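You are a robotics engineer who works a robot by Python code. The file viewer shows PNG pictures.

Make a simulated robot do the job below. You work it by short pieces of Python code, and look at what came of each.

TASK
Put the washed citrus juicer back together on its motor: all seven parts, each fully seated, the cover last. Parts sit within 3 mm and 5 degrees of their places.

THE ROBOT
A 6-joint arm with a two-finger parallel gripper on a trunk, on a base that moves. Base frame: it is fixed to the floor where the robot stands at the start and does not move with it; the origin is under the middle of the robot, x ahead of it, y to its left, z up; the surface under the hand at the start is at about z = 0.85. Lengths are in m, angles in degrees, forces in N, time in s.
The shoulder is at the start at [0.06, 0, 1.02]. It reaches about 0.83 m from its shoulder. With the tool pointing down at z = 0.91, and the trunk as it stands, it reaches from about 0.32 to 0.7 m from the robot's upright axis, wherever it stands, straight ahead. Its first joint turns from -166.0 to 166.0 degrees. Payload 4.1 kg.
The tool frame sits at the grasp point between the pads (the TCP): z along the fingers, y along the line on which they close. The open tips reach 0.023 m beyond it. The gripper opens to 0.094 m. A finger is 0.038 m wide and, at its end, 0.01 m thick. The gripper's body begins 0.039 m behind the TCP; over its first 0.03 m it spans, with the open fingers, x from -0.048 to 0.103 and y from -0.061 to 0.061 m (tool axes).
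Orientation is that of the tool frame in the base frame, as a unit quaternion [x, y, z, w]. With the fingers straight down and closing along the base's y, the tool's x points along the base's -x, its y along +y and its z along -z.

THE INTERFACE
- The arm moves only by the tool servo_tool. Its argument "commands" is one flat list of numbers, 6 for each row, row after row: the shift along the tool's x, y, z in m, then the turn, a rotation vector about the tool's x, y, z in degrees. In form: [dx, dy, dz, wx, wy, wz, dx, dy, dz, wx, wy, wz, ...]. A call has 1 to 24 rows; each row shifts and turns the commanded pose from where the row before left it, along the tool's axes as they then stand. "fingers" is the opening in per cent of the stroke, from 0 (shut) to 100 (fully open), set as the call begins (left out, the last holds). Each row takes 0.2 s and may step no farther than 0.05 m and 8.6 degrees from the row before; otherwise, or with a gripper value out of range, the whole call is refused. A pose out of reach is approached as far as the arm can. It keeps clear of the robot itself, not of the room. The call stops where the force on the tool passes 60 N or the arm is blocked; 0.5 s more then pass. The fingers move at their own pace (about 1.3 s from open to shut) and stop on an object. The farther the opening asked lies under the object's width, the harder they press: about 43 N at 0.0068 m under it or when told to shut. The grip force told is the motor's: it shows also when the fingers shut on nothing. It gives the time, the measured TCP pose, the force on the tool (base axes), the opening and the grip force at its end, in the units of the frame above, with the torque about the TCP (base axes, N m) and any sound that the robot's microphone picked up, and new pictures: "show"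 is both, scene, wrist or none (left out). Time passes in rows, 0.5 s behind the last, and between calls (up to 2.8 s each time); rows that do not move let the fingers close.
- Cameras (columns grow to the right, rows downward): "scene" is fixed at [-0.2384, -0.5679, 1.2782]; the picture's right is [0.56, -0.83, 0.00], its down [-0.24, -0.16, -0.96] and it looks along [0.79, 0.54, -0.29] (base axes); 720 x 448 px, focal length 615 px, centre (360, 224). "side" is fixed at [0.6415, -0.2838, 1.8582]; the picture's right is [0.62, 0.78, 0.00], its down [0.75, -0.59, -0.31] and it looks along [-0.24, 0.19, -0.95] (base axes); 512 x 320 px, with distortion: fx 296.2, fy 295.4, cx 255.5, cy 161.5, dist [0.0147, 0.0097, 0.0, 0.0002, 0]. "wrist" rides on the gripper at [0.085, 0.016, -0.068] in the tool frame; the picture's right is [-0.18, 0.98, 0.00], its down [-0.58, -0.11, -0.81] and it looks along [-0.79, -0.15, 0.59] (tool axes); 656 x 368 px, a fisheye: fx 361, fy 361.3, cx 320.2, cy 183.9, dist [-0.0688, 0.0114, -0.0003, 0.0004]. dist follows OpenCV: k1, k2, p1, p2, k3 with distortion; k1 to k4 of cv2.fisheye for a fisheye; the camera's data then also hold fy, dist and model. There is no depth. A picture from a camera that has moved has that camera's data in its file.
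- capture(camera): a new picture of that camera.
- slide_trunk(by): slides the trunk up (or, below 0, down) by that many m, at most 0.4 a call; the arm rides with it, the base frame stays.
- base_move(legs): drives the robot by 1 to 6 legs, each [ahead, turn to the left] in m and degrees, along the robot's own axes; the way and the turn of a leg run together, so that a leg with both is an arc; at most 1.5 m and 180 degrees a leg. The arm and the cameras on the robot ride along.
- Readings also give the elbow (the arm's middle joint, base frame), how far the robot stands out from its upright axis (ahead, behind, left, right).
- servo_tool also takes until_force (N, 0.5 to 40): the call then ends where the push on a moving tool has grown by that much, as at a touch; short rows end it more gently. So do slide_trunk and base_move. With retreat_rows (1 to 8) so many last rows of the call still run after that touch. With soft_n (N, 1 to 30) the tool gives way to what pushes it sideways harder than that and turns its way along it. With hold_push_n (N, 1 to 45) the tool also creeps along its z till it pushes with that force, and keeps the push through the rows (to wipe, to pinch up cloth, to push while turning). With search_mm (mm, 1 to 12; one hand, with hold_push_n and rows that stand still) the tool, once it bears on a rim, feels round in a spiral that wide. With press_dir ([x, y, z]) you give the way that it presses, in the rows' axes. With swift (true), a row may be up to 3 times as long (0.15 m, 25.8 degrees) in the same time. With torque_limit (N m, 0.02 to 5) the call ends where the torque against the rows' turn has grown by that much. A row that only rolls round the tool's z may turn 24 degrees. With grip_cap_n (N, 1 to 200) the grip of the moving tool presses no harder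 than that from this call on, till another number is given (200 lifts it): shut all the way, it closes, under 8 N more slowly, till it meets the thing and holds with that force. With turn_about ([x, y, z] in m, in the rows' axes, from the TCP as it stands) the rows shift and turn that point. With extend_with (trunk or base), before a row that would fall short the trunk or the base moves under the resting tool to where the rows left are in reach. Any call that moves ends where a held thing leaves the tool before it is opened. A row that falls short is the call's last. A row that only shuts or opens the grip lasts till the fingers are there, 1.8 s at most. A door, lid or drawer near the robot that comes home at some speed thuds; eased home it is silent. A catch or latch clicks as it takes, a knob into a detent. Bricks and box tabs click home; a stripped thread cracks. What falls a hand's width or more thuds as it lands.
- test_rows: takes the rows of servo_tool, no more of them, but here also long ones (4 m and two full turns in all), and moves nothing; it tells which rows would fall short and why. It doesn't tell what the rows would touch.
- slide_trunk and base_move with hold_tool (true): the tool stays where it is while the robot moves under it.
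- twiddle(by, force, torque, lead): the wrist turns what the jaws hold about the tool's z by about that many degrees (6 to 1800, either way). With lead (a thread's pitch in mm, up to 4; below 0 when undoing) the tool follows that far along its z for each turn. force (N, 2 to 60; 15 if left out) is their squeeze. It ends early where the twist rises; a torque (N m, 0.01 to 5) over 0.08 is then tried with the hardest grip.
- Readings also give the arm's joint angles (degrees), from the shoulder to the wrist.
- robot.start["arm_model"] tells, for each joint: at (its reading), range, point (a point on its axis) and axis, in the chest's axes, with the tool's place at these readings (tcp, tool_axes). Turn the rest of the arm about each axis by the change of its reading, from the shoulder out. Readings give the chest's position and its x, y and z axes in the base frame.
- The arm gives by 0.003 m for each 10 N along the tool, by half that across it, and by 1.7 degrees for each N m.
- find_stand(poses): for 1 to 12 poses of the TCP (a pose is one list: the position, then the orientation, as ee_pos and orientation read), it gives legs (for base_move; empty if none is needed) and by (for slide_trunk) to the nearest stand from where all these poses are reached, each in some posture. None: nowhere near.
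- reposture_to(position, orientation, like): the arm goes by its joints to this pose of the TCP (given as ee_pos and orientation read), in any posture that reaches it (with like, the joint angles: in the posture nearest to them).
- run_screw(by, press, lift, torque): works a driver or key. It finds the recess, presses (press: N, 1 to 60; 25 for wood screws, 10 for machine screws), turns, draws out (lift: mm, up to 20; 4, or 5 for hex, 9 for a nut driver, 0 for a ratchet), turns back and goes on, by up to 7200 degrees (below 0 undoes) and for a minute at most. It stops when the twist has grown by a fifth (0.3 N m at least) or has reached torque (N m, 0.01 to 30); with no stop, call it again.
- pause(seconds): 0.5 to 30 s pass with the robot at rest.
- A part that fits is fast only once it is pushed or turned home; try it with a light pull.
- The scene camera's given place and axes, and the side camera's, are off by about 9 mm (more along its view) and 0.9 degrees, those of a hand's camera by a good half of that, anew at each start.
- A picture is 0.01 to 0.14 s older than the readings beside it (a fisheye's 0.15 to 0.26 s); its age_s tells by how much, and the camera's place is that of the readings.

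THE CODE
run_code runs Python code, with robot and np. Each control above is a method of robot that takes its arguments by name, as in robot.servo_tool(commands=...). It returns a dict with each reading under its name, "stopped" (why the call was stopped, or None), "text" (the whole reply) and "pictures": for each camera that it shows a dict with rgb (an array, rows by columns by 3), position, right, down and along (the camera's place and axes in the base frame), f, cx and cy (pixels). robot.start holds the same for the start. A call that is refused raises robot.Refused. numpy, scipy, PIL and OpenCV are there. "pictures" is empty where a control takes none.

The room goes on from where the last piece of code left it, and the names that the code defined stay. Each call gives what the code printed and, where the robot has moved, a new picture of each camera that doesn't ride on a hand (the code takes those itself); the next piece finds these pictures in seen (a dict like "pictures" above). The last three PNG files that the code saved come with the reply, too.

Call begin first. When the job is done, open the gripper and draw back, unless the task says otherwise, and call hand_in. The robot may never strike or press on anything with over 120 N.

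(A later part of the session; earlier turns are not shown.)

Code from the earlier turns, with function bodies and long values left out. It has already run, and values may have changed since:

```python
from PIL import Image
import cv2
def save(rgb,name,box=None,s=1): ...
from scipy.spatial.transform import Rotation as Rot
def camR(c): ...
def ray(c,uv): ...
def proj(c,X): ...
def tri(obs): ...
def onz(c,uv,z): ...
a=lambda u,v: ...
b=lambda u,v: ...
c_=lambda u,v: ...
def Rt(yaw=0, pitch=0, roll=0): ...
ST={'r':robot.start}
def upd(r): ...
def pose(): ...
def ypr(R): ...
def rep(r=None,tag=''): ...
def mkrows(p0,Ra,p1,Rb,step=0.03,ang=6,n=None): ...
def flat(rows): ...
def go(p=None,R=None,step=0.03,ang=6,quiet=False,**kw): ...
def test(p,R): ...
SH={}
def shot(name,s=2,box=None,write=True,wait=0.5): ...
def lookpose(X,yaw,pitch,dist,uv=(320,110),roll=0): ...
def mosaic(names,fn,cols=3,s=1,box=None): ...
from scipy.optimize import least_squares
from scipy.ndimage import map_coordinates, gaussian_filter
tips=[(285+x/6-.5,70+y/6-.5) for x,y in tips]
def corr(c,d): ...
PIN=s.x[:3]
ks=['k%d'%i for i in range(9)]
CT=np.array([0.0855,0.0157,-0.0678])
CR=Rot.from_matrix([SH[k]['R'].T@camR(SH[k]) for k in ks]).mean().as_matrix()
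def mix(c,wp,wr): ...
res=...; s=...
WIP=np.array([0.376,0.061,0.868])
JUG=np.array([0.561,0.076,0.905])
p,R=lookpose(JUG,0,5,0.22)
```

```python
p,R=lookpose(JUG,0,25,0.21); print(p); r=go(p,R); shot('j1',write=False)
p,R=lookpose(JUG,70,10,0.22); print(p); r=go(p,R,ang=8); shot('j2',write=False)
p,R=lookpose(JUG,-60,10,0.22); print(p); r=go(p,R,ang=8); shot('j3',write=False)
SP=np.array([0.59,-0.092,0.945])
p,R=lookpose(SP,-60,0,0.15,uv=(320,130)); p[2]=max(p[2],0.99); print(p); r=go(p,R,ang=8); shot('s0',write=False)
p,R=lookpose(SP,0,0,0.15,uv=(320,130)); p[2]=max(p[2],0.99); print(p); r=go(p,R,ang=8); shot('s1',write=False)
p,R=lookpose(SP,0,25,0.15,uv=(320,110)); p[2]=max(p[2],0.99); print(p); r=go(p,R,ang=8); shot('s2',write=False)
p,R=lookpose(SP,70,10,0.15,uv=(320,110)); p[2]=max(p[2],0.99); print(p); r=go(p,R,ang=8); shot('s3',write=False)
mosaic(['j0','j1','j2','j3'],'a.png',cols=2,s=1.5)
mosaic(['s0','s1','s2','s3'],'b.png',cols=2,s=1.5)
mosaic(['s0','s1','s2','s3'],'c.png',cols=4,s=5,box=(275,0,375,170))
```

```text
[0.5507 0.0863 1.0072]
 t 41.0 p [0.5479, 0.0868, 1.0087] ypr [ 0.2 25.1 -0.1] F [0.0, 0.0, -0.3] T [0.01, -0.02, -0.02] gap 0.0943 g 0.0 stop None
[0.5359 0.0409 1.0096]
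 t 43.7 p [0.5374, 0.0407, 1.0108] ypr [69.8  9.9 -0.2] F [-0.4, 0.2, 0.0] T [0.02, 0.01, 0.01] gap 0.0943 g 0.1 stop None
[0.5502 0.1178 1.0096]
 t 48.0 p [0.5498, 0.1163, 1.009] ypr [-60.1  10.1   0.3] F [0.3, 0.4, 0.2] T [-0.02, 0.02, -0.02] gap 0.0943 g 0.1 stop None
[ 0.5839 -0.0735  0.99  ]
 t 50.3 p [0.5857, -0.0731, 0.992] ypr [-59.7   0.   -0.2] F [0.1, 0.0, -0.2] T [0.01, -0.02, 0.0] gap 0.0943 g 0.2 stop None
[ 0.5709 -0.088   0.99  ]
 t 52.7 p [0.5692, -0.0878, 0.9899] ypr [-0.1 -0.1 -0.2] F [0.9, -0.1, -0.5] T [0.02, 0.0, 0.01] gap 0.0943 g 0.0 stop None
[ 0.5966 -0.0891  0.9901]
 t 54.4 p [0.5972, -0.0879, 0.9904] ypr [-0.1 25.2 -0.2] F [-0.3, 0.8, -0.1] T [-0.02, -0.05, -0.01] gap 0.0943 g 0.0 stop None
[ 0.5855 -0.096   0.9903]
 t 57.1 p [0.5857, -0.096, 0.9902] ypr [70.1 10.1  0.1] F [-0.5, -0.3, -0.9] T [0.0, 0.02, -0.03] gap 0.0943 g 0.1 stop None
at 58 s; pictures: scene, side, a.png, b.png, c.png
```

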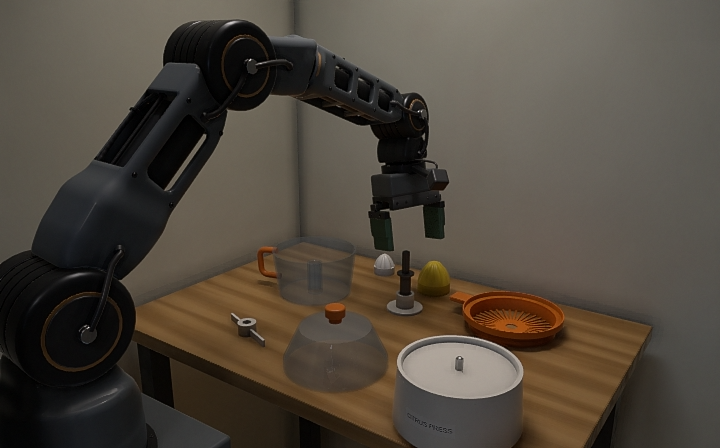

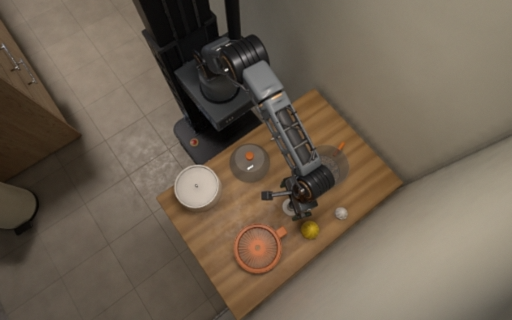

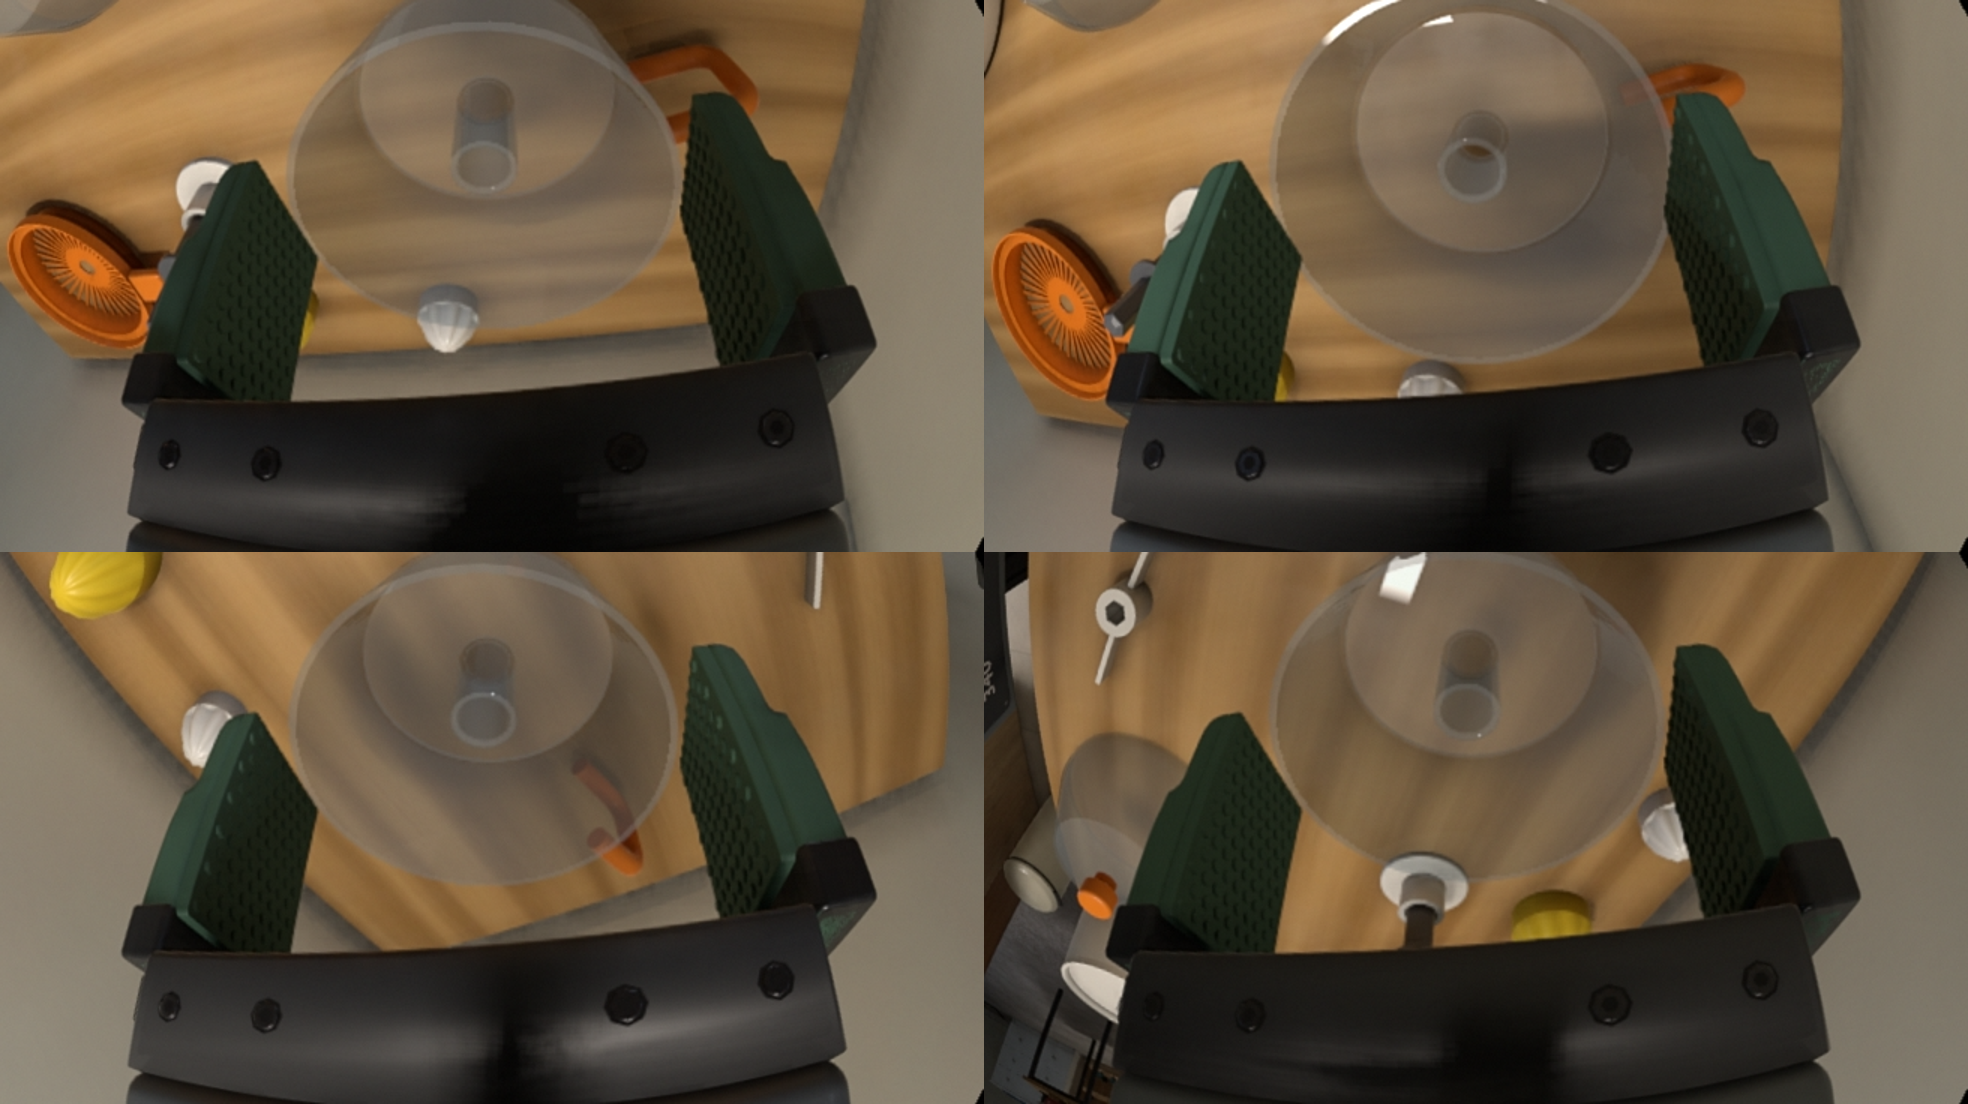

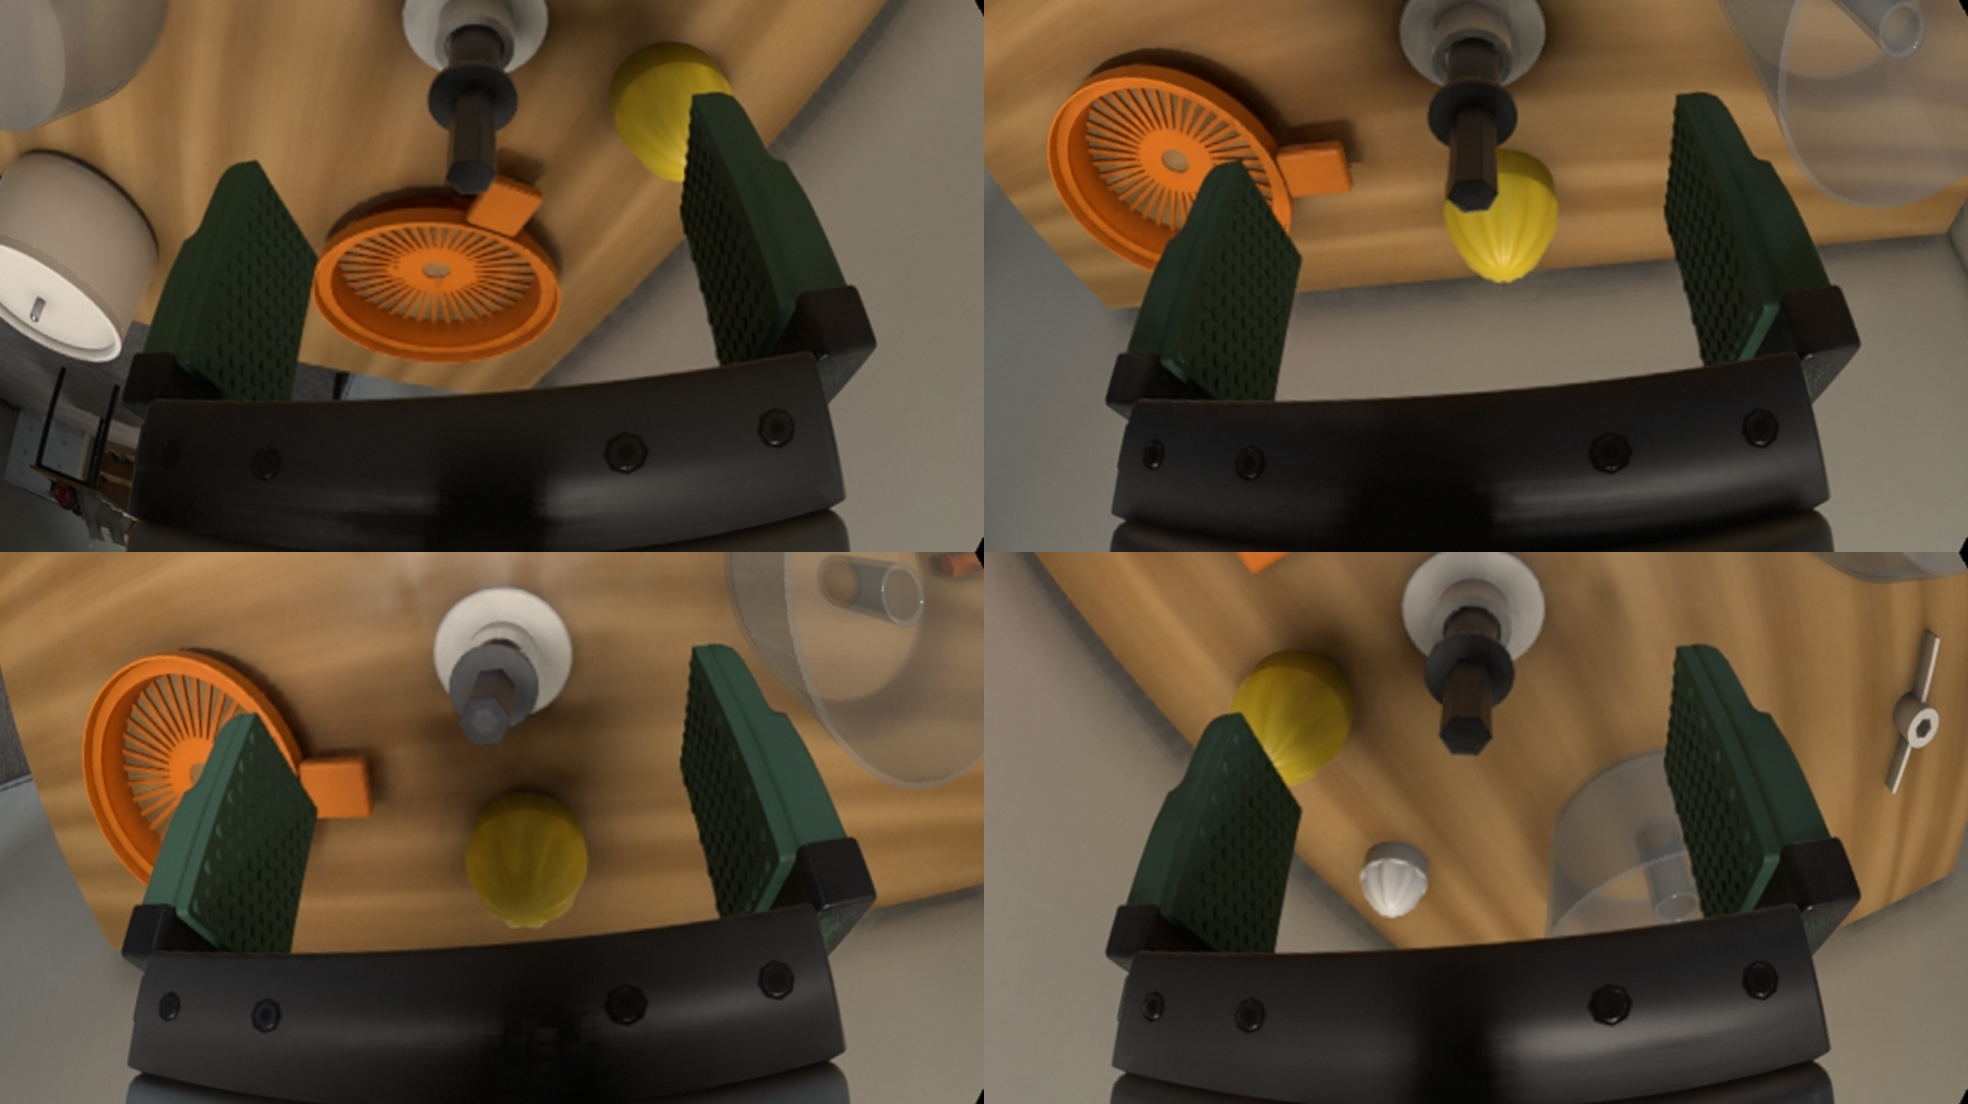

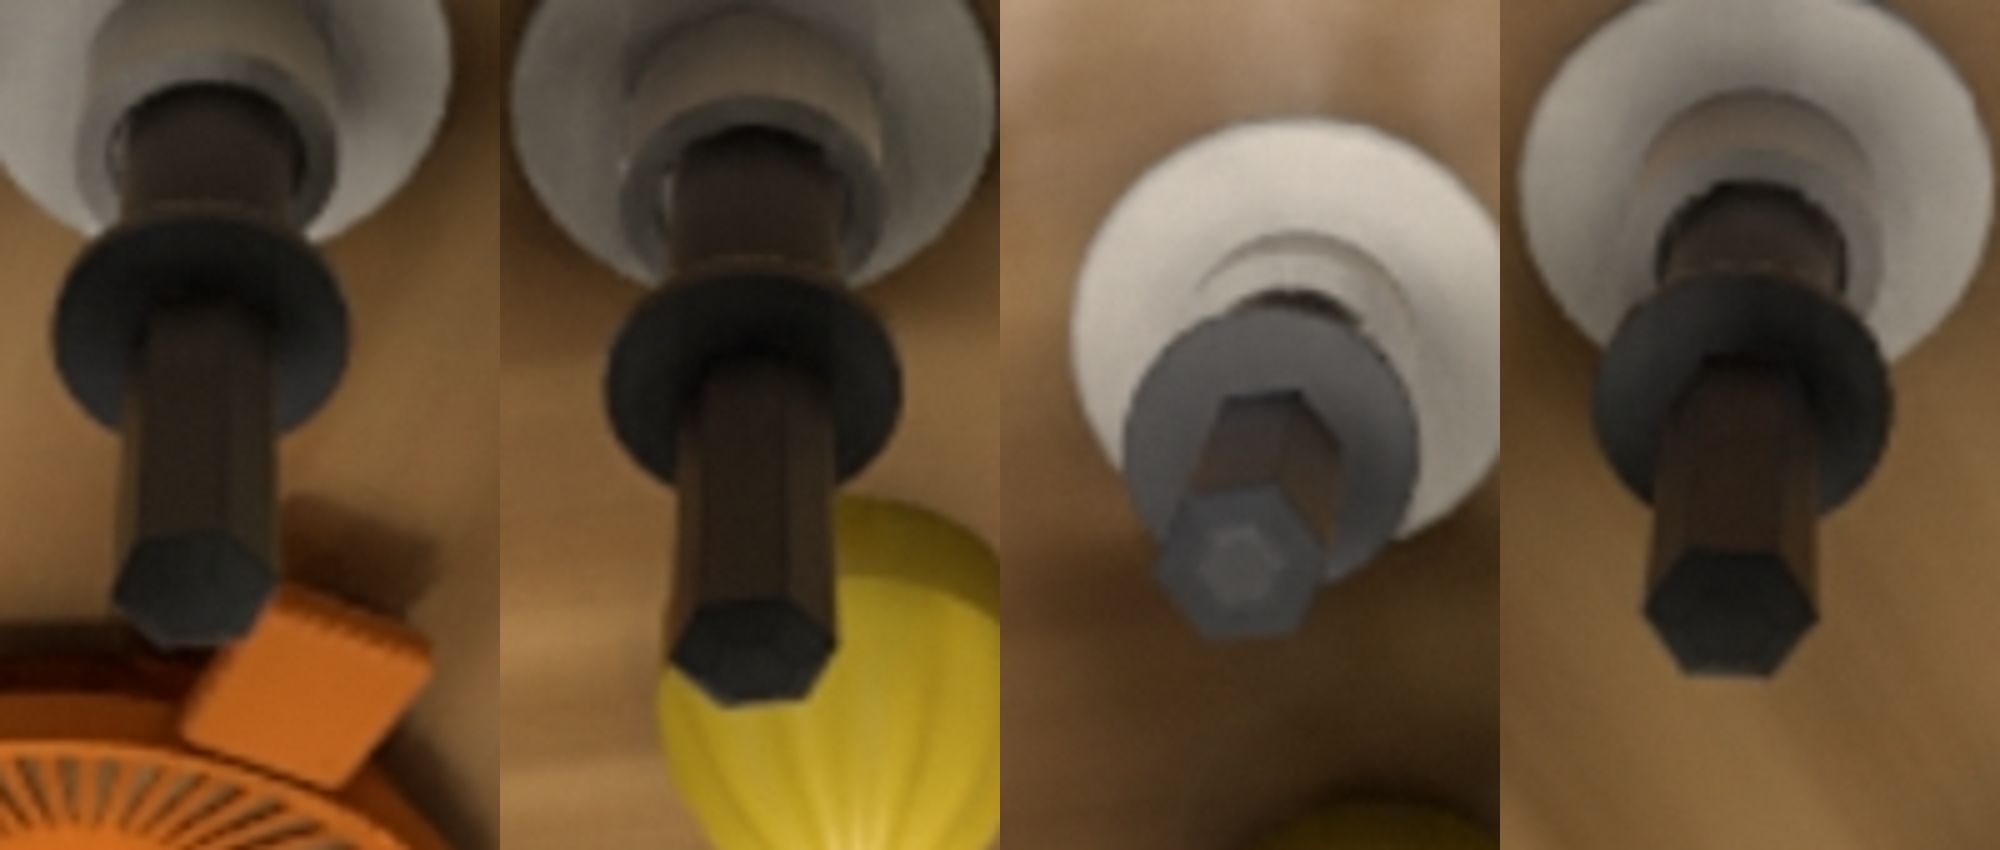

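```python
r=go([0.62,-0.05,1.03],Rt(0,0),ang=8)
SC=np.array([0.71,0.02,0.875]); BC=np.array([0.688,-0.095,0.885]); STR=np.array([0.622,-0.261,0.86])
r=go([0.665,0.025,1.02],Rt(0,0))
r=go([0.668,0.025,0.975],Rt(0,0)); shot('c0',write=False)
r=go([0.665,-0.03,1.0],Rt(0,0))
r=go([0.655,-0.09,0.99],Rt(0,0)); shot('c1',write=False)
r=go([0.655,-0.04,1.0],Rt(50,0),ang=8); shot('c2',write=False)
r=go([0.655,-0.04,1.0],Rt(-45,0),ang=8); shot('c3',write=False)
r=go([0.60,-0.25,1.02],Rt(0,0),ang=8)
p,R=lookpose(STR,0,20,0.22); print(p); r=go(p,R); shot('r0',write=False)
p,R=lookpose(STR,0,-5,0.2); print(p); r=go(p,R); shot('r1',write=False)
p,R=lookpose(STR,60,5,0.21); print(p); r=go(p,R,ang=8); shot('r2',write=False)
p,R=lookpose(STR,-50,5,0.22); print(p); r=go(p,R,ang=8); shot('r3',write=False)
mosaic(['c0','c1','c2','c3'],'a.png',cols=2,s=1.5)
mosaic(['r0','r1','r2','r3'],'b.png',cols=2,s=3,box=(160,0,490,240))
```

```text
t 59.8 p [0.6193, -0.0504, 1.0276] ypr [-0.1  0.   0.3] F [-0.6, 0.0, 0.0] T [-0.01, -0.03, 0.01] gap 0.0943 g 0.1 stop None
 t 60.8 p [0.6659, 0.0252, 1.0217] ypr [ 0.   0.  -0.2] F [0.0, 0.6, 0.3] T [0.02, 0.01, 0.02] gap 0.0943 g 0.1 stop None
 t 61.5 p [0.6689, 0.0257, 0.9748] ypr [ 0.  -0.1 -0.2] F [-0.7, 0.0, -0.2] T [0.0, 0.0, 0.04] gap 0.0943 g 0.2 stop None
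 t 63.0 p [0.6666, -0.0304, 1.0004] ypr [ 0.  -0.3 -0.1] F [-0.8, -1.1, 1.0] T [0.0, 0.0, 0.0] gap 0.0943 g 0.0 stop None
 t 64.0 p [0.6529, -0.0906, 0.9882] ypr [ 0.  -0.3 -0.1] F [0.2, 0.1, -0.1] T [0.0, 0.02, 0.0] gap 0.0943 g 0.0 stop None
 t 66.2 p [0.6559, -0.0409, 0.9998] ypr [50.2  0.1  0. ] F [-0.2, -0.3, 0.5] T [0.0, -0.01, 0.02] gap 0.0943 g 0.1 stop None
 t 69.6 p [0.6551, -0.0389, 1.0022] ypr [-44.9   0.1  -0. ] F [-0.1, 1.0, 0.0] T [0.03, -0.01, -0.02] gap 0.0943 g 0.0 stop None
 t 72.1 p [0.5961, -0.2504, 1.0198] ypr [ 0.1 -0.   0.1] F [0.2, -0.2, 0.3] T [-0.02, 0.02, 0.01] gap 0.0943 g 0.0 stop None
[ 0.5992 -0.2495  0.9702]
 t 73.4 p [0.6007, -0.2498, 0.9795] ypr [ 0.1 15.9 -0.3] F [0.0, 0.3, -0.3] T [-0.02, 0.0, -0.01] gap 0.0943 g 0.1 stop None
   >> out of reach, approached as far as the arm can: row 4 (row 4: the arm is stretched; short by 0.009 m and 4.0 degrees)
[ 0.5692 -0.252   0.9366]
 t 75.6 p [0.5696, -0.2498, 0.9345] ypr [-0.3 -4.8  0.6] F [0.7, -0.3, -0.2] T [0.0, 0.02, 0.0] gap 0.0943 g 0.0 stop None
[ 0.5908 -0.2945  0.9526]
 t 78.2 p [0.5916, -0.2948, 0.9524] ypr [59.8  5.3  0. ] F [-0.1, 0.0, -0.1] T [-0.02, -0.02, 0.01] gap 0.0943 g 0.0 stop None
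[ 0.5983 -0.2149  0.9605]
 t 82.0 p [0.6006, -0.2166, 0.9616] ypr [-49.7   5.    0.1] F [0.4, -0.1, 1.1] T [0.0, 0.02, 0.01] gap 0.0943 g 0.0 stop None
at 82 s; pictures: scene, side, a.png, b.png
```

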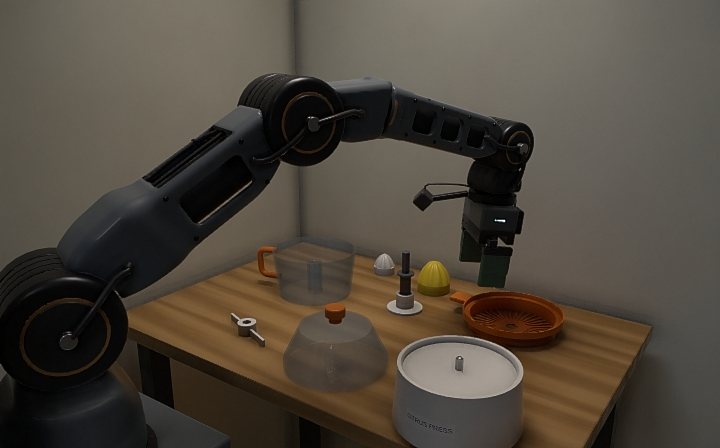

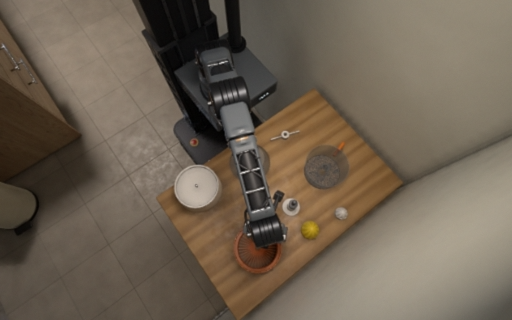

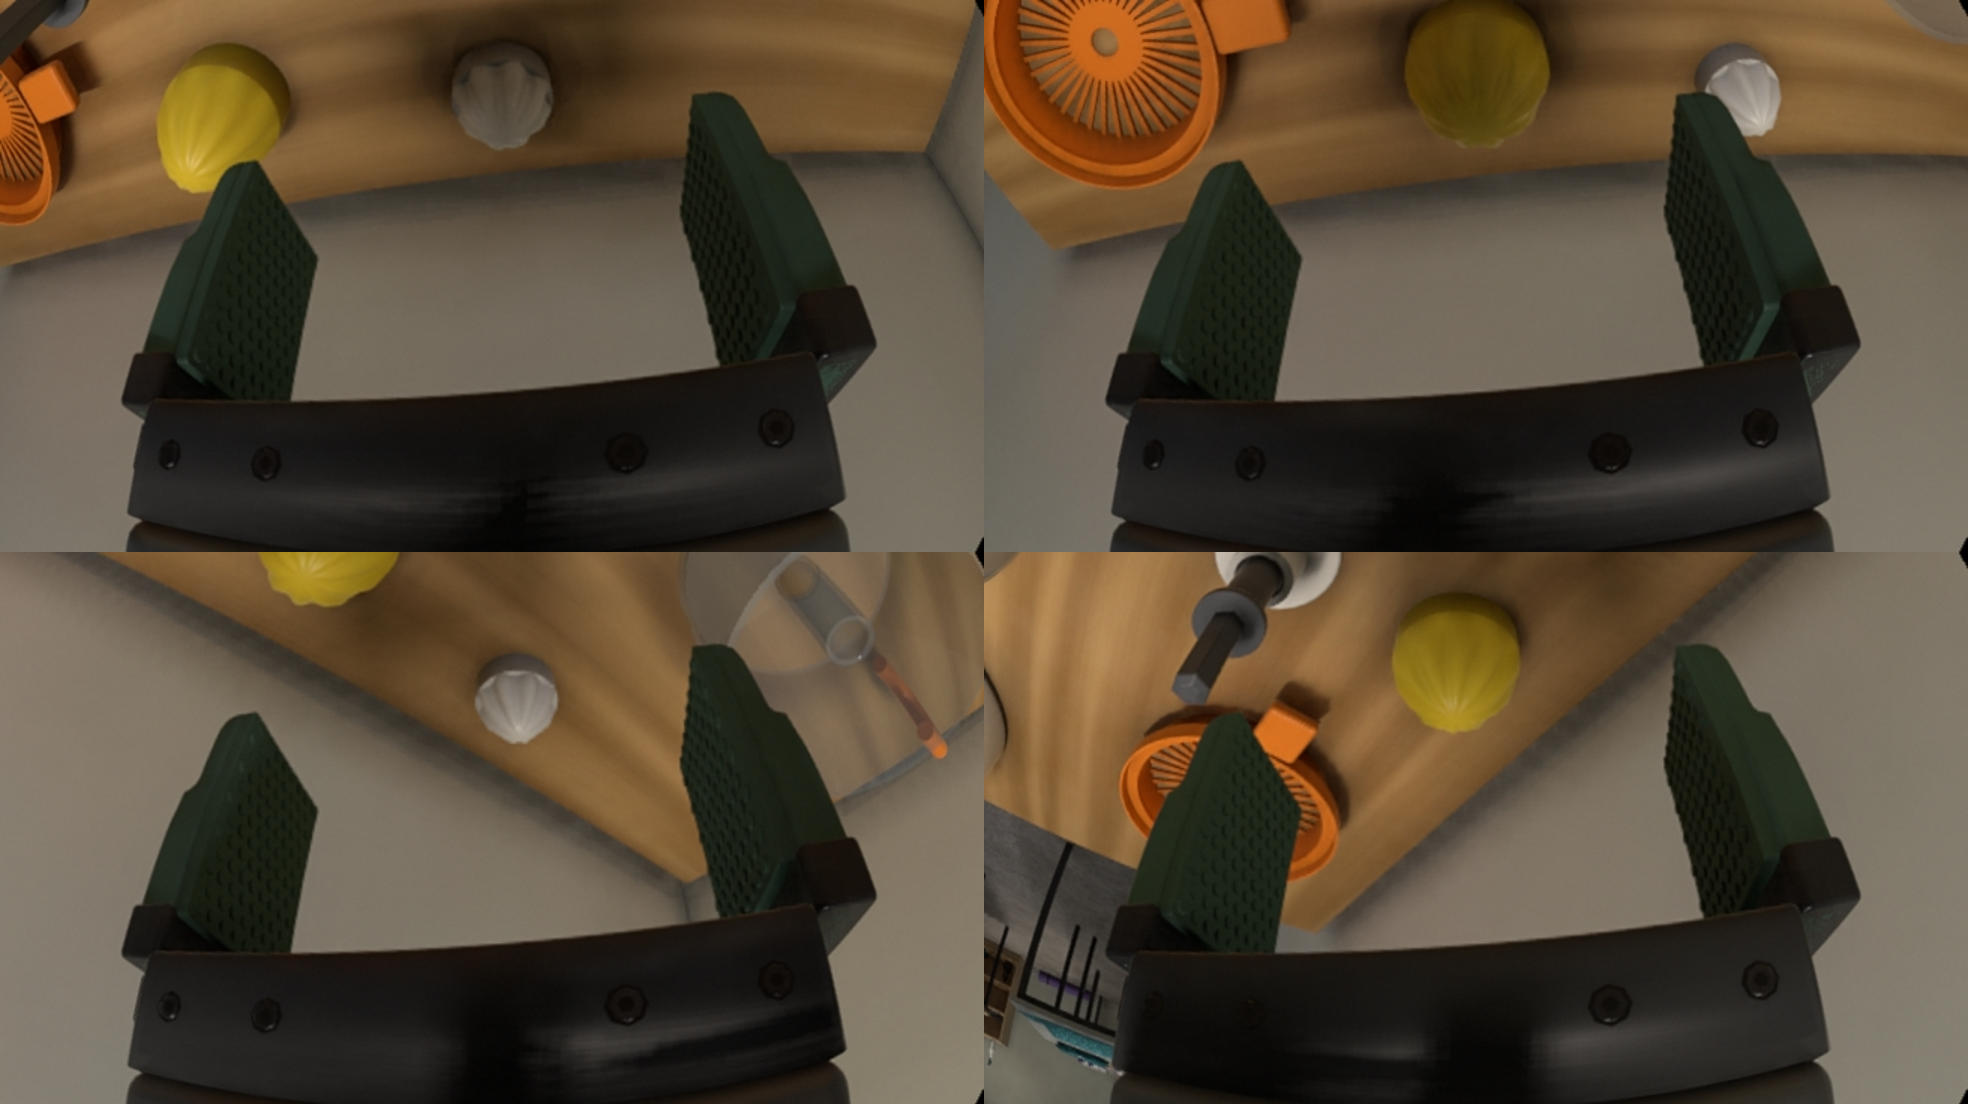

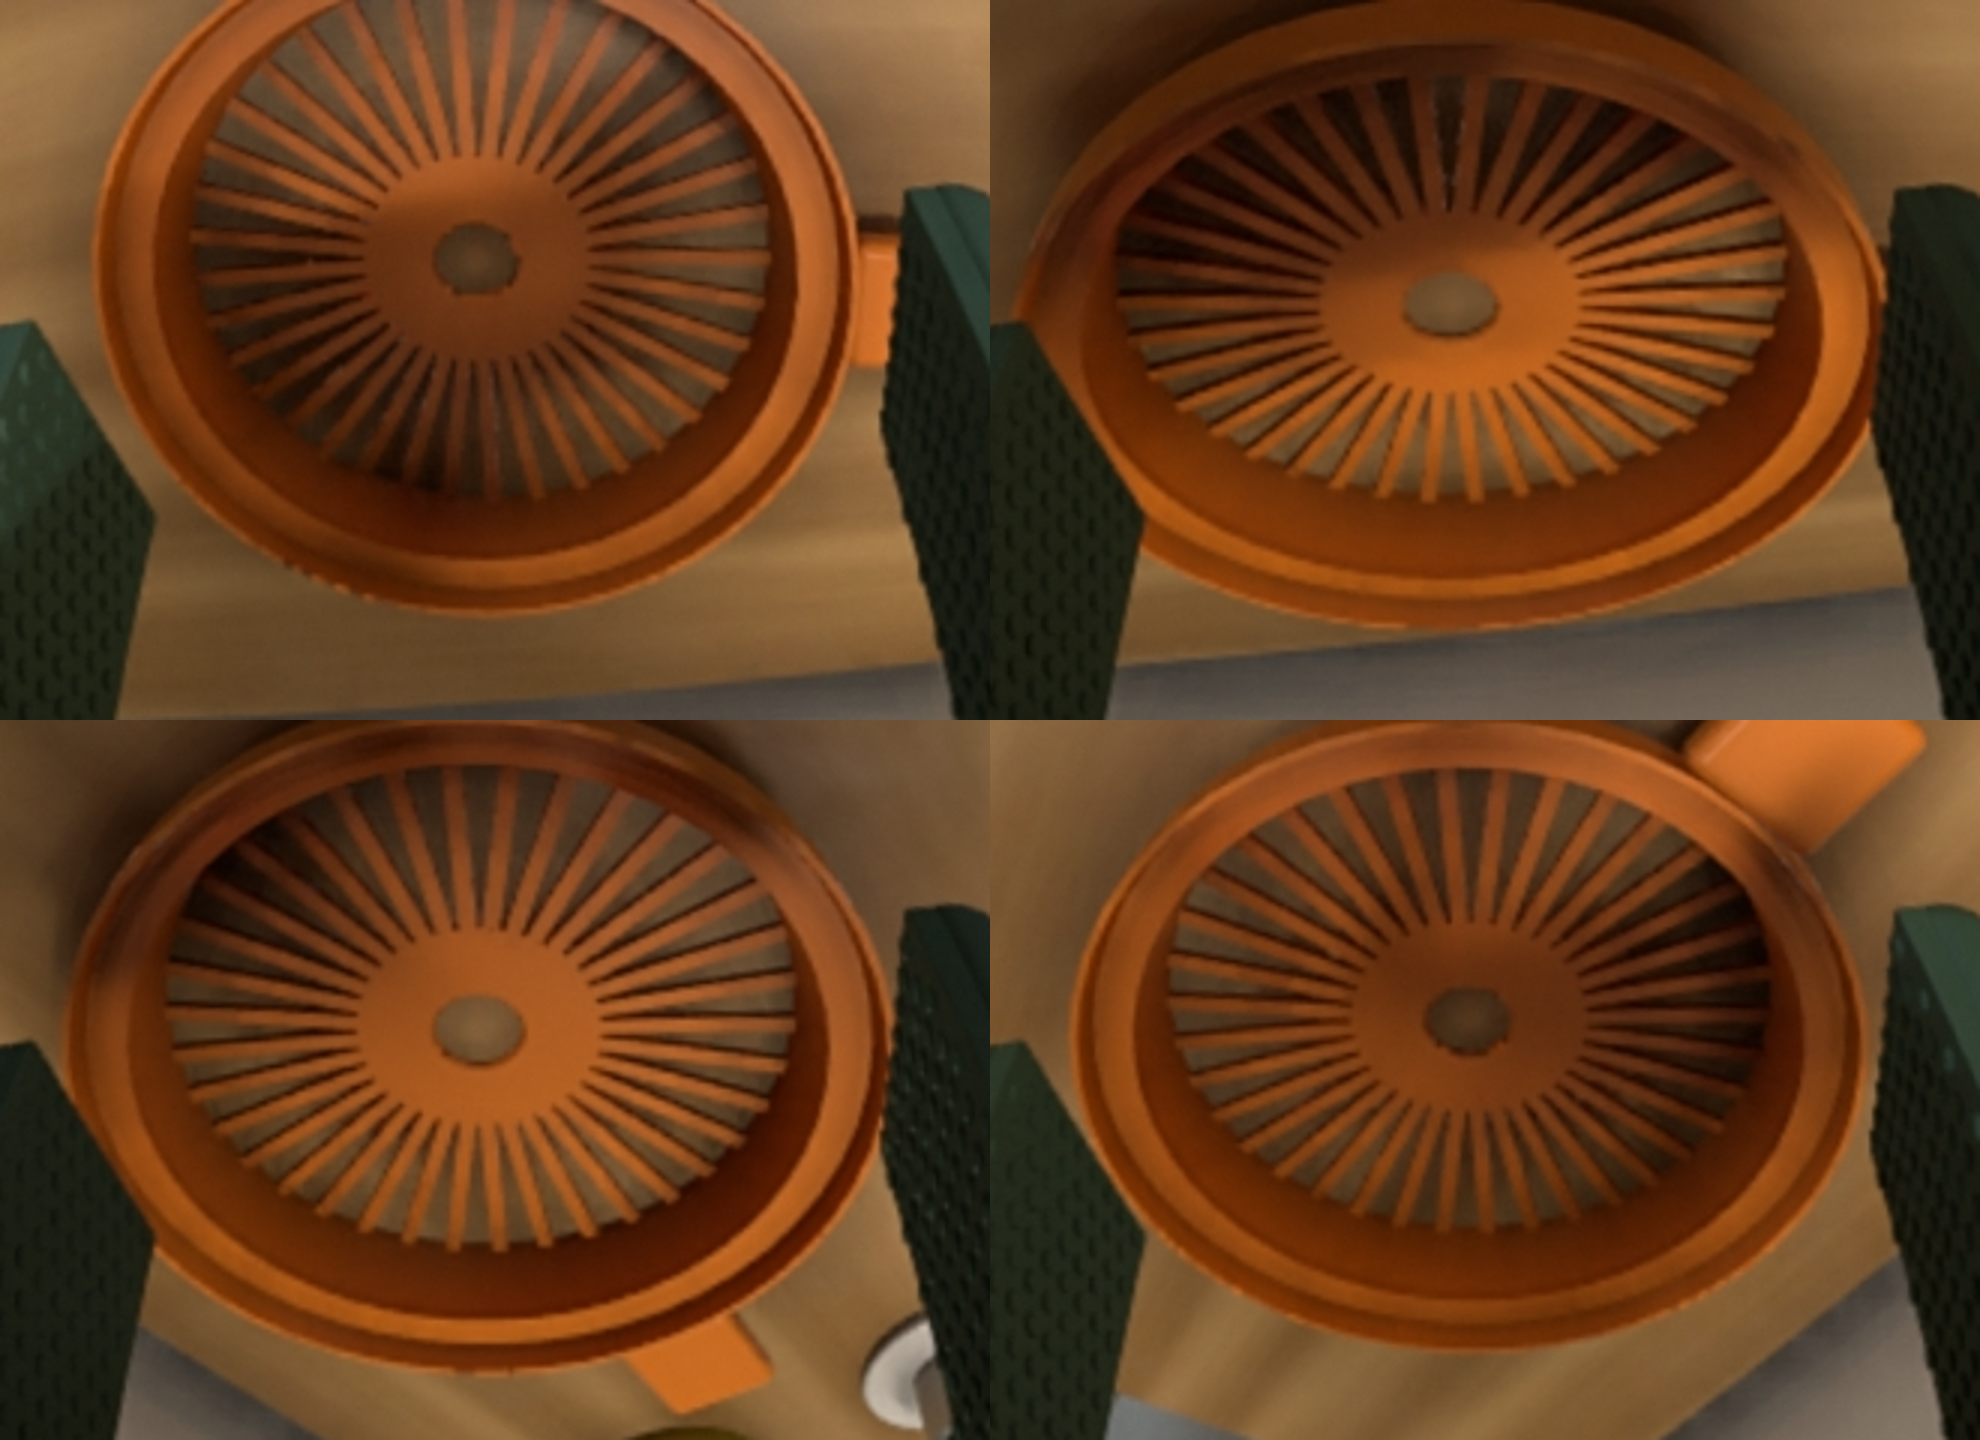

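```python
DW=np.array([0.0029,-0.0013,-0.0041,*np.radians([-0.72,-0.62,-0.79])])
def C(n,d=None):
    c=SH[n] if isinstance(n,str) else n
    return corr(mix(c,.5,.5),DW if d is None else d)
MASK=np.zeros((368,656),np.uint8)
for poly in [[(80,262),(86,234),(95,233),(121,157),(131,150),(146,114),(160,105),(174,105),(214,171),(197,268)],
             [(459,61),(480,58),(492,66),(514,103),(527,105),(566,187),(574,190),(586,230),(560,270),(476,248),(451,140)],
             [(80,262),(200,263),(330,258),(476,240),(560,230),(580,368),(80,368)]]:
    cv2.fillPoly(MASK,[np.array(poly)],1)
MASK=cv2.dilate(MASK,np.ones((5,5)))
def circ(q,n=90,th=None):
    th=np.linspace(0,2*np.pi,n,endpoint=False) if th is None else th
    return np.c_[q[0]+q[3]*np.cos(th),q[1]+q[3]*np.sin(th),np.full(len(th),q[2])]
def fitcirc_pts(obs,q0):
    # obs: list of (cam, [uv...])
    def f(q):
        out=[]
        for c,uvs in obs:
            for uv in uvs:
                X=onz(c,uv,q[2]); out.append(np.hypot(X[0]-q[0],X[1]-q[1])-q[3])
        return np.array(out)*1000
    s=least_squares(f,q0,x_scale=0.001); return s.x,np.sqrt(np.mean(s.fun**2))
def draw(c,curves,fn=None,box=None,s=3,gain=1.0,dots=True):
    box=box or (0,0,c['rgb'].shape[1],c['rgb'].shape[0])
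    rgb=np.clip(255*(c['rgb']/255.*gain)**(0.8 if gain>1 else 1),0,255).astype(np.uint8)
    im=np.array(Image.fromarray(rgb).crop(box).resize((int((box[2]-box[0])*s),int((box[3]-box[1])*s)),Image.BICUBIC))
    cols=[(255,0,0),(0,255,0),(0,120,255),(255,0,255),(0,255,255),(255,255,0)]
    for i,X in enumerate(curves):
        uv=proj(c,X) if np.shape(X)[-1]==3 else np.array(X)
        for u,v in uv:
            if abs(u)<5000 and abs(v)<5000: cv2.circle(im,(int((u-box[0]+.5)*s*16),int((v-box[1]+.5)*s*16)),int(16*1.2),cols[i%6],-1,cv2.LINE_AA,4)
    if fn: Image.fromarray(im).save(fn)
    return im
def mp(col,row,s,box=(0,0,656,368)):
    w_,h_=int((box[2]-box[0])*s),int((box[3]-box[1])*s)
    return lambda pts:[((x-col*w_)/s+box[0]-.5,(y-row*h_)/s+box[1]-.5) for x,y in pts]
bx=(160,0,490,240)
print('strainer hole',tri([(C('r0'),mp(0,0,3,bx)([(477,258)])[0]),(C('r1'),mp(1,0,3,bx)([(1451,304)])[0]),(C('r2'),mp(0,1,3,bx)([(479,1030)])[0]),(C('r3'),mp(1,1,3,bx)([(1467,1020)])[0])]))
print('strainer rim',fitcirc_pts([(C('r0'),mp(0,0,3,bx)([(93,260),(480,617),(858,270),(200,515)])),(C('r1'),mp(1,0,3,bx)([(1455,630),(1200,580)])),(C('r2'),mp(0,1,3,bx)([(65,1035),(480,1375),(893,1030)])),(C('r3'),mp(1,1,3,bx)([(1070,1020),(1480,1353),(1866,1040)]))],[0.622,-0.26,0.88,0.075]))
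print('strainer ledge',fitcirc_pts([(C('r0'),mp(0,0,3,bx)([(154,255),(480,560),(798,280)])),(C('r1'),mp(1,0,3,bx)([(1455,578),(1455,76),(1823,320)])),(C('r2'),mp(0,1,3,bx)([(129,1040),(480,1318),(829,1040),(480,765)])),(C('r3'),mp(1,1,3,bx)([(1134,1020),(1480,1299),(1803,1040),(1470,768)]))],[0.622,-0.26,0.88,0.065]))
print('tube top',tri([(C('j0'),mp(0,0,1.5)([(484,167)])[0]),(C('j1'),mp(1,0,1.5)([(1472,170)])[0]),(C('j2'),mp(0,1,1.5)([(483,718)])[0]),(C('j3'),mp(1,1,1.5)([(1467,710)])[0])]))
print('jug rim',fitcirc_pts([(C('j0'),mp(0,0,1.5)([(288,180),(485,22),(679,180),(520,327)])),(C('j1'),mp(1,0,1.5)([(1270,170),(1480,361),(1600,37)])),(C('j2'),mp(0,1,1.5)([(289,725),(485,563),(677,725),(490,885)])),(C('j3'),mp(1,1,1.5)([(1269,715),(1662,715),(1490,880)]))],[0.56,0.076,0.93,0.07]))
bx=(275,0,375,170)
print('spindle top',tri([(C('s0'),mp(0,0,5,bx)([(196,598)])[0]),(C('s1'),mp(1,0,5,bx)([(754,664)])[0]),(C('s2'),mp(2,0,5,bx)([(1240,568)])[0]),(C('s3'),mp(3,0,5,bx)([(1730,622)])[0])]))
print('flange',fitcirc_pts([(C('s0'),mp(0,0,5,bx)([(53,335),(349,335),(200,222),(115,433),(290,430)])),(C('s1'),mp(1,0,5,bx)([(605,388),(903,388),(754,278)])),(C('s2'),mp(2,0,5,bx)([(1125,450),(1419,450),(1272,308),(1340,575)])),(C('s3'),mp(3,0,5,bx)([(1594,405),(1892,405),(1745,280)]))],[0.59,-0.09,0.91,0.013]))
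print('motor rim',fitcirc_pts([(C('k3'),mp(0,0,5,(150,0,500,240))([(104,400),(270,3),(1440,3),(1597,300),(1420,875),(1000,1063),(400,925)])),(C('k0'),[(177,85),(325,197),(430,162)]),(C('k6'),[(167,82),(310,197),(458,85)])],[0.3516,-0.2984,0.92,0.07]))
```

```text
strainer hole (array([ 0.6227, -0.2626,  0.8517]), array([0.0006, 0.0008, 0.0009, 0.0001]))
strainer rim (array([ 0.6233, -0.2629,  0.8807,  0.0786]), np.float64(1.0405354394128836))
strainer ledge (array([ 0.623 , -0.2625,  0.8727,  0.0675]), np.float64(0.5162674782448503))
tube top (array([0.5617, 0.0778, 0.9044]), array([0.0007, 0.0001, 0.0009, 0.0014]))
jug rim (array([0.5615, 0.0775, 0.9319, 0.0747]), np.float64(1.1007379921886722))
spindle top (array([ 0.5896, -0.0888,  0.9514]), array([0.0006, 0.0006, 0.0003, 0.0006]))
flange (array([ 0.5893, -0.0891,  0.914 ,  0.0148]), np.float64(0.6461600902187332))
motor rim (array([ 0.3513, -0.2983,  0.9261,  0.0738]), np.float64(0.43840643503171717))
at 82 s; pictures: none, as the robot has not moved
```

```python
def edges(c,X,w=3,thr=4.,mask=MASK,closed=True,sign=None):
    uv=proj(c,X); t=np.roll(uv,-1,0)-np.roll(uv,1,0); t/=np.linalg.norm(t,axis=1)[:,None]+1e-9
    nrm=np.c_[t[:,1],-t[:,0]]
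    ctr=uv.mean(0); nrm*=np.sign(np.sum(nrm*(uv-ctr),1).mean())
    if 'sm' not in c: c['sm']=gaussian_filter(c['rgb'].astype(float),(0.6,0.6,0))
    H,Wd=c['rgb'].shape[:2]; ss=np.arange(-w,w+.01,0.25); out=[]
    front=((X-c['position'])@camR(c))[:,2]>0.01
    for i in range(len(uv)):
        u,v=uv[i]
        if not(front[i] and w+2<u<Wd-w-3 and w+2<v<H-w-3): continue
        pts=uv[i]+ss[:,None]*nrm[i]
        if mask is not None and mask[pts[:,1].round().astype(int),pts[:,0].round().astype(int)].any(): continue
        pr=np.mean([[map_coordinates(c['sm'][...,k],[pts[:,1]+o*t[i,1],pts[:,0]+o*t[i,0]],order=1) for k in range(3)] for o in(-1,0,1)],0)
        g=(pr[:,4:]-pr[:,:-4]); m=np.linalg.norm(g,axis=0)
        if sign: m=m*(np.sign(g.sum(0))==sign)
        j=m.argmax()
        if m[j]<thr or j==0 or j==len(m)-1: continue
        lo,hi=max(0,j-3),min(len(m),j+4); ww=np.clip(m[lo:hi]-0.7*m[j],0,None); jj=(ww*np.arange(lo,hi)).sum()/ww.sum()
        out.append((i,*(uv[i]+(ss[2]+jj*.25)*nrm[i]),*nrm[i]))
    return np.array(out).reshape(-1,5)
CIR={'mrim':([0.3513,-0.2983,0.9261,0.0738],ks+['m4']),
 'ledge':([0.623,-0.2625,0.8727,0.0675],['r0','r1','r2','r3','s0','s1','s2','c1']),
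 'hole':([0.6227,-0.2626,0.8517,0.0085],['r0','r1','r2','r3','s0','s1','c1']),
 'flange':([0.5893,-0.0891,0.914,0.0148],['s0','s1','s2','s3','c3']),
 'jrim':([0.5615,0.0775,0.9319,0.0747],['j0','j1','j2','j3']),
 'tube':([0.5617,0.0778,0.9044,0.0135],['j0','j1','j2','j3','s1','s2','c2']),
 'hub':([0.376,0.063,0.868,0.014],['w0','w1','j3','s3'])}
q,e=fitcirc_pts([(C('w0'),[c_(*x) for x in [(590,220),(719,220),(655,281),(655,160)]]),(C('w1'),[c_(*x) for x in [(580,213),(710,213),(645,263),(645,165)]])],CIR['hub'][0]);print(q,e)
CIR['hub']=(q,CIR['hub'][1])
PD={}
def CV(n,d=None,pd=None):
    c=C(n,d); pd=PD.get(n) if pd is None else pd
    if pd is not None:
        c=corr(c,pd)
    return c
def bundle(CIR,w,fix=False):
    global DW
    names=sorted({n for v in CIR.values() for n in v[1]}); keys=list(CIR)
    TH=np.linspace(0,2*np.pi,90,endpoint=False); E={}
    for k in keys:
        for n in CIR[k][1]:
            E[k,n]=edges(CV(n),circ(CIR[k][0]),w=w)
    base={n:mix(SH[n],.5,.5) for n in names}
    def unpack(x): return x[:6],x[6:6+4*len(keys)].reshape(-1,4),x[6+4*len(keys):].reshape(-1,6)
    def f(x):
        d,Q,Pd=unpack(x); out=[]
        cams={n:corr(corr(base[n],d),Pd[i]) for i,n in enumerate(names)}
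        for j,k in enumerate(keys):
            for n in CIR[k][1]:
                e=E[k,n]
                if len(e)==0: continue
                r=np.sum((proj(cams[n],circ(Q[j],th=TH[e[:,0].astype(int)]))-e[:,1:3])*e[:,3:5],1)
                r=np.sign(r)*np.sqrt(np.log1p((r/0.5)**2))*0.5
                out.append(r)
        out+= [d[:3]/0.004,d[3:]/np.radians(.5),(Pd[:,:3]/0.0005).ravel(),(Pd[:,3:]/np.radians(0.1)).ravel()]
        return np.concatenate(out)
    x0=np.r_[DW,np.ravel([CIR[k][0] for k in keys]),np.ravel([PD.get(n,np.zeros(6)) for n in names])]
    s=least_squares(f,x0,x_scale=0.001,max_nfev=12,diff_step=None)
    d,Q,Pd=unpack(s.x); DW=d.copy()
    for j,k in enumerate(keys): CIR[k]=(Q[j].copy(),CIR[k][1]); print(k,Q[j])
    for i,n in enumerate(names): PD[n]=Pd[i].copy()
    sd=np.sqrt(np.diag(np.linalg.inv(s.jac.T@s.jac)))
    print('DW',DW[:3],np.degrees(DW[3:]),'sd',sd[:3],np.degrees(sd[3:6]),'pose rms',Pd[:,:3].std(0),np.degrees(Pd[:,3:].std(0)))
import time;t=time.time()
bundle(CIR,4.5);print(time.time()-t)
bundle(CIR,2.5);print(time.time()-t)
ims=[draw(CV(n),[circ(CIR[k][0]) for k in CIR],s=1.5) for n in ['k3','r2','s2','j0']]
mosaic(ims,'a.png',cols=2)
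```

```text
[0.3749 0.0641 0.8716 0.0145] 0.2740497254752992
mrim [ 0.3516 -0.2984  0.9252  0.0716]
ledge [ 0.6237 -0.2619  0.8711  0.0659]
hole [ 0.6234 -0.2619  0.8513  0.009 ]
flange [ 0.5896 -0.0895  0.9142  0.0147]
jrim [0.5617 0.0787 0.9316 0.073 ]
tube [0.5615 0.0787 0.9043 0.0118]
hub [0.3756 0.0631 0.8704 0.014 ]
DW [ 0.0008 -0.      0.0022] [ 0.0272 -0.0371 -0.3033] sd [0.0003 0.0006 0.0007] [0.0792 0.0788 0.0685] pose rms [0.0003 0.0003 0.0002] [0.0484 0.0433 0.0592]
9.641134023666382
mrim [ 0.3516 -0.2984  0.9252  0.0713]
ledge [ 0.6233 -0.2621  0.8719  0.0654]
hole [ 0.6231 -0.2621  0.8522  0.009 ]
flange [ 0.5894 -0.0895  0.914   0.0146]
jrim [0.5617 0.0788 0.9314 0.0729]
tube [0.5615 0.0789 0.904  0.0116]
hub [0.376  0.0629 0.8699 0.014 ]
DW [ 0.0008 -0.0004  0.0028] [-0.0318 -0.0826 -0.1459] sd [0.0003 0.0006 0.0006] [0.0727 0.07   0.0641] pose rms [0.0003 0.0004 0.0002] [0.0494 0.034  0.0409]
19.293329000473022
at 82 s; pictures: a.png
```

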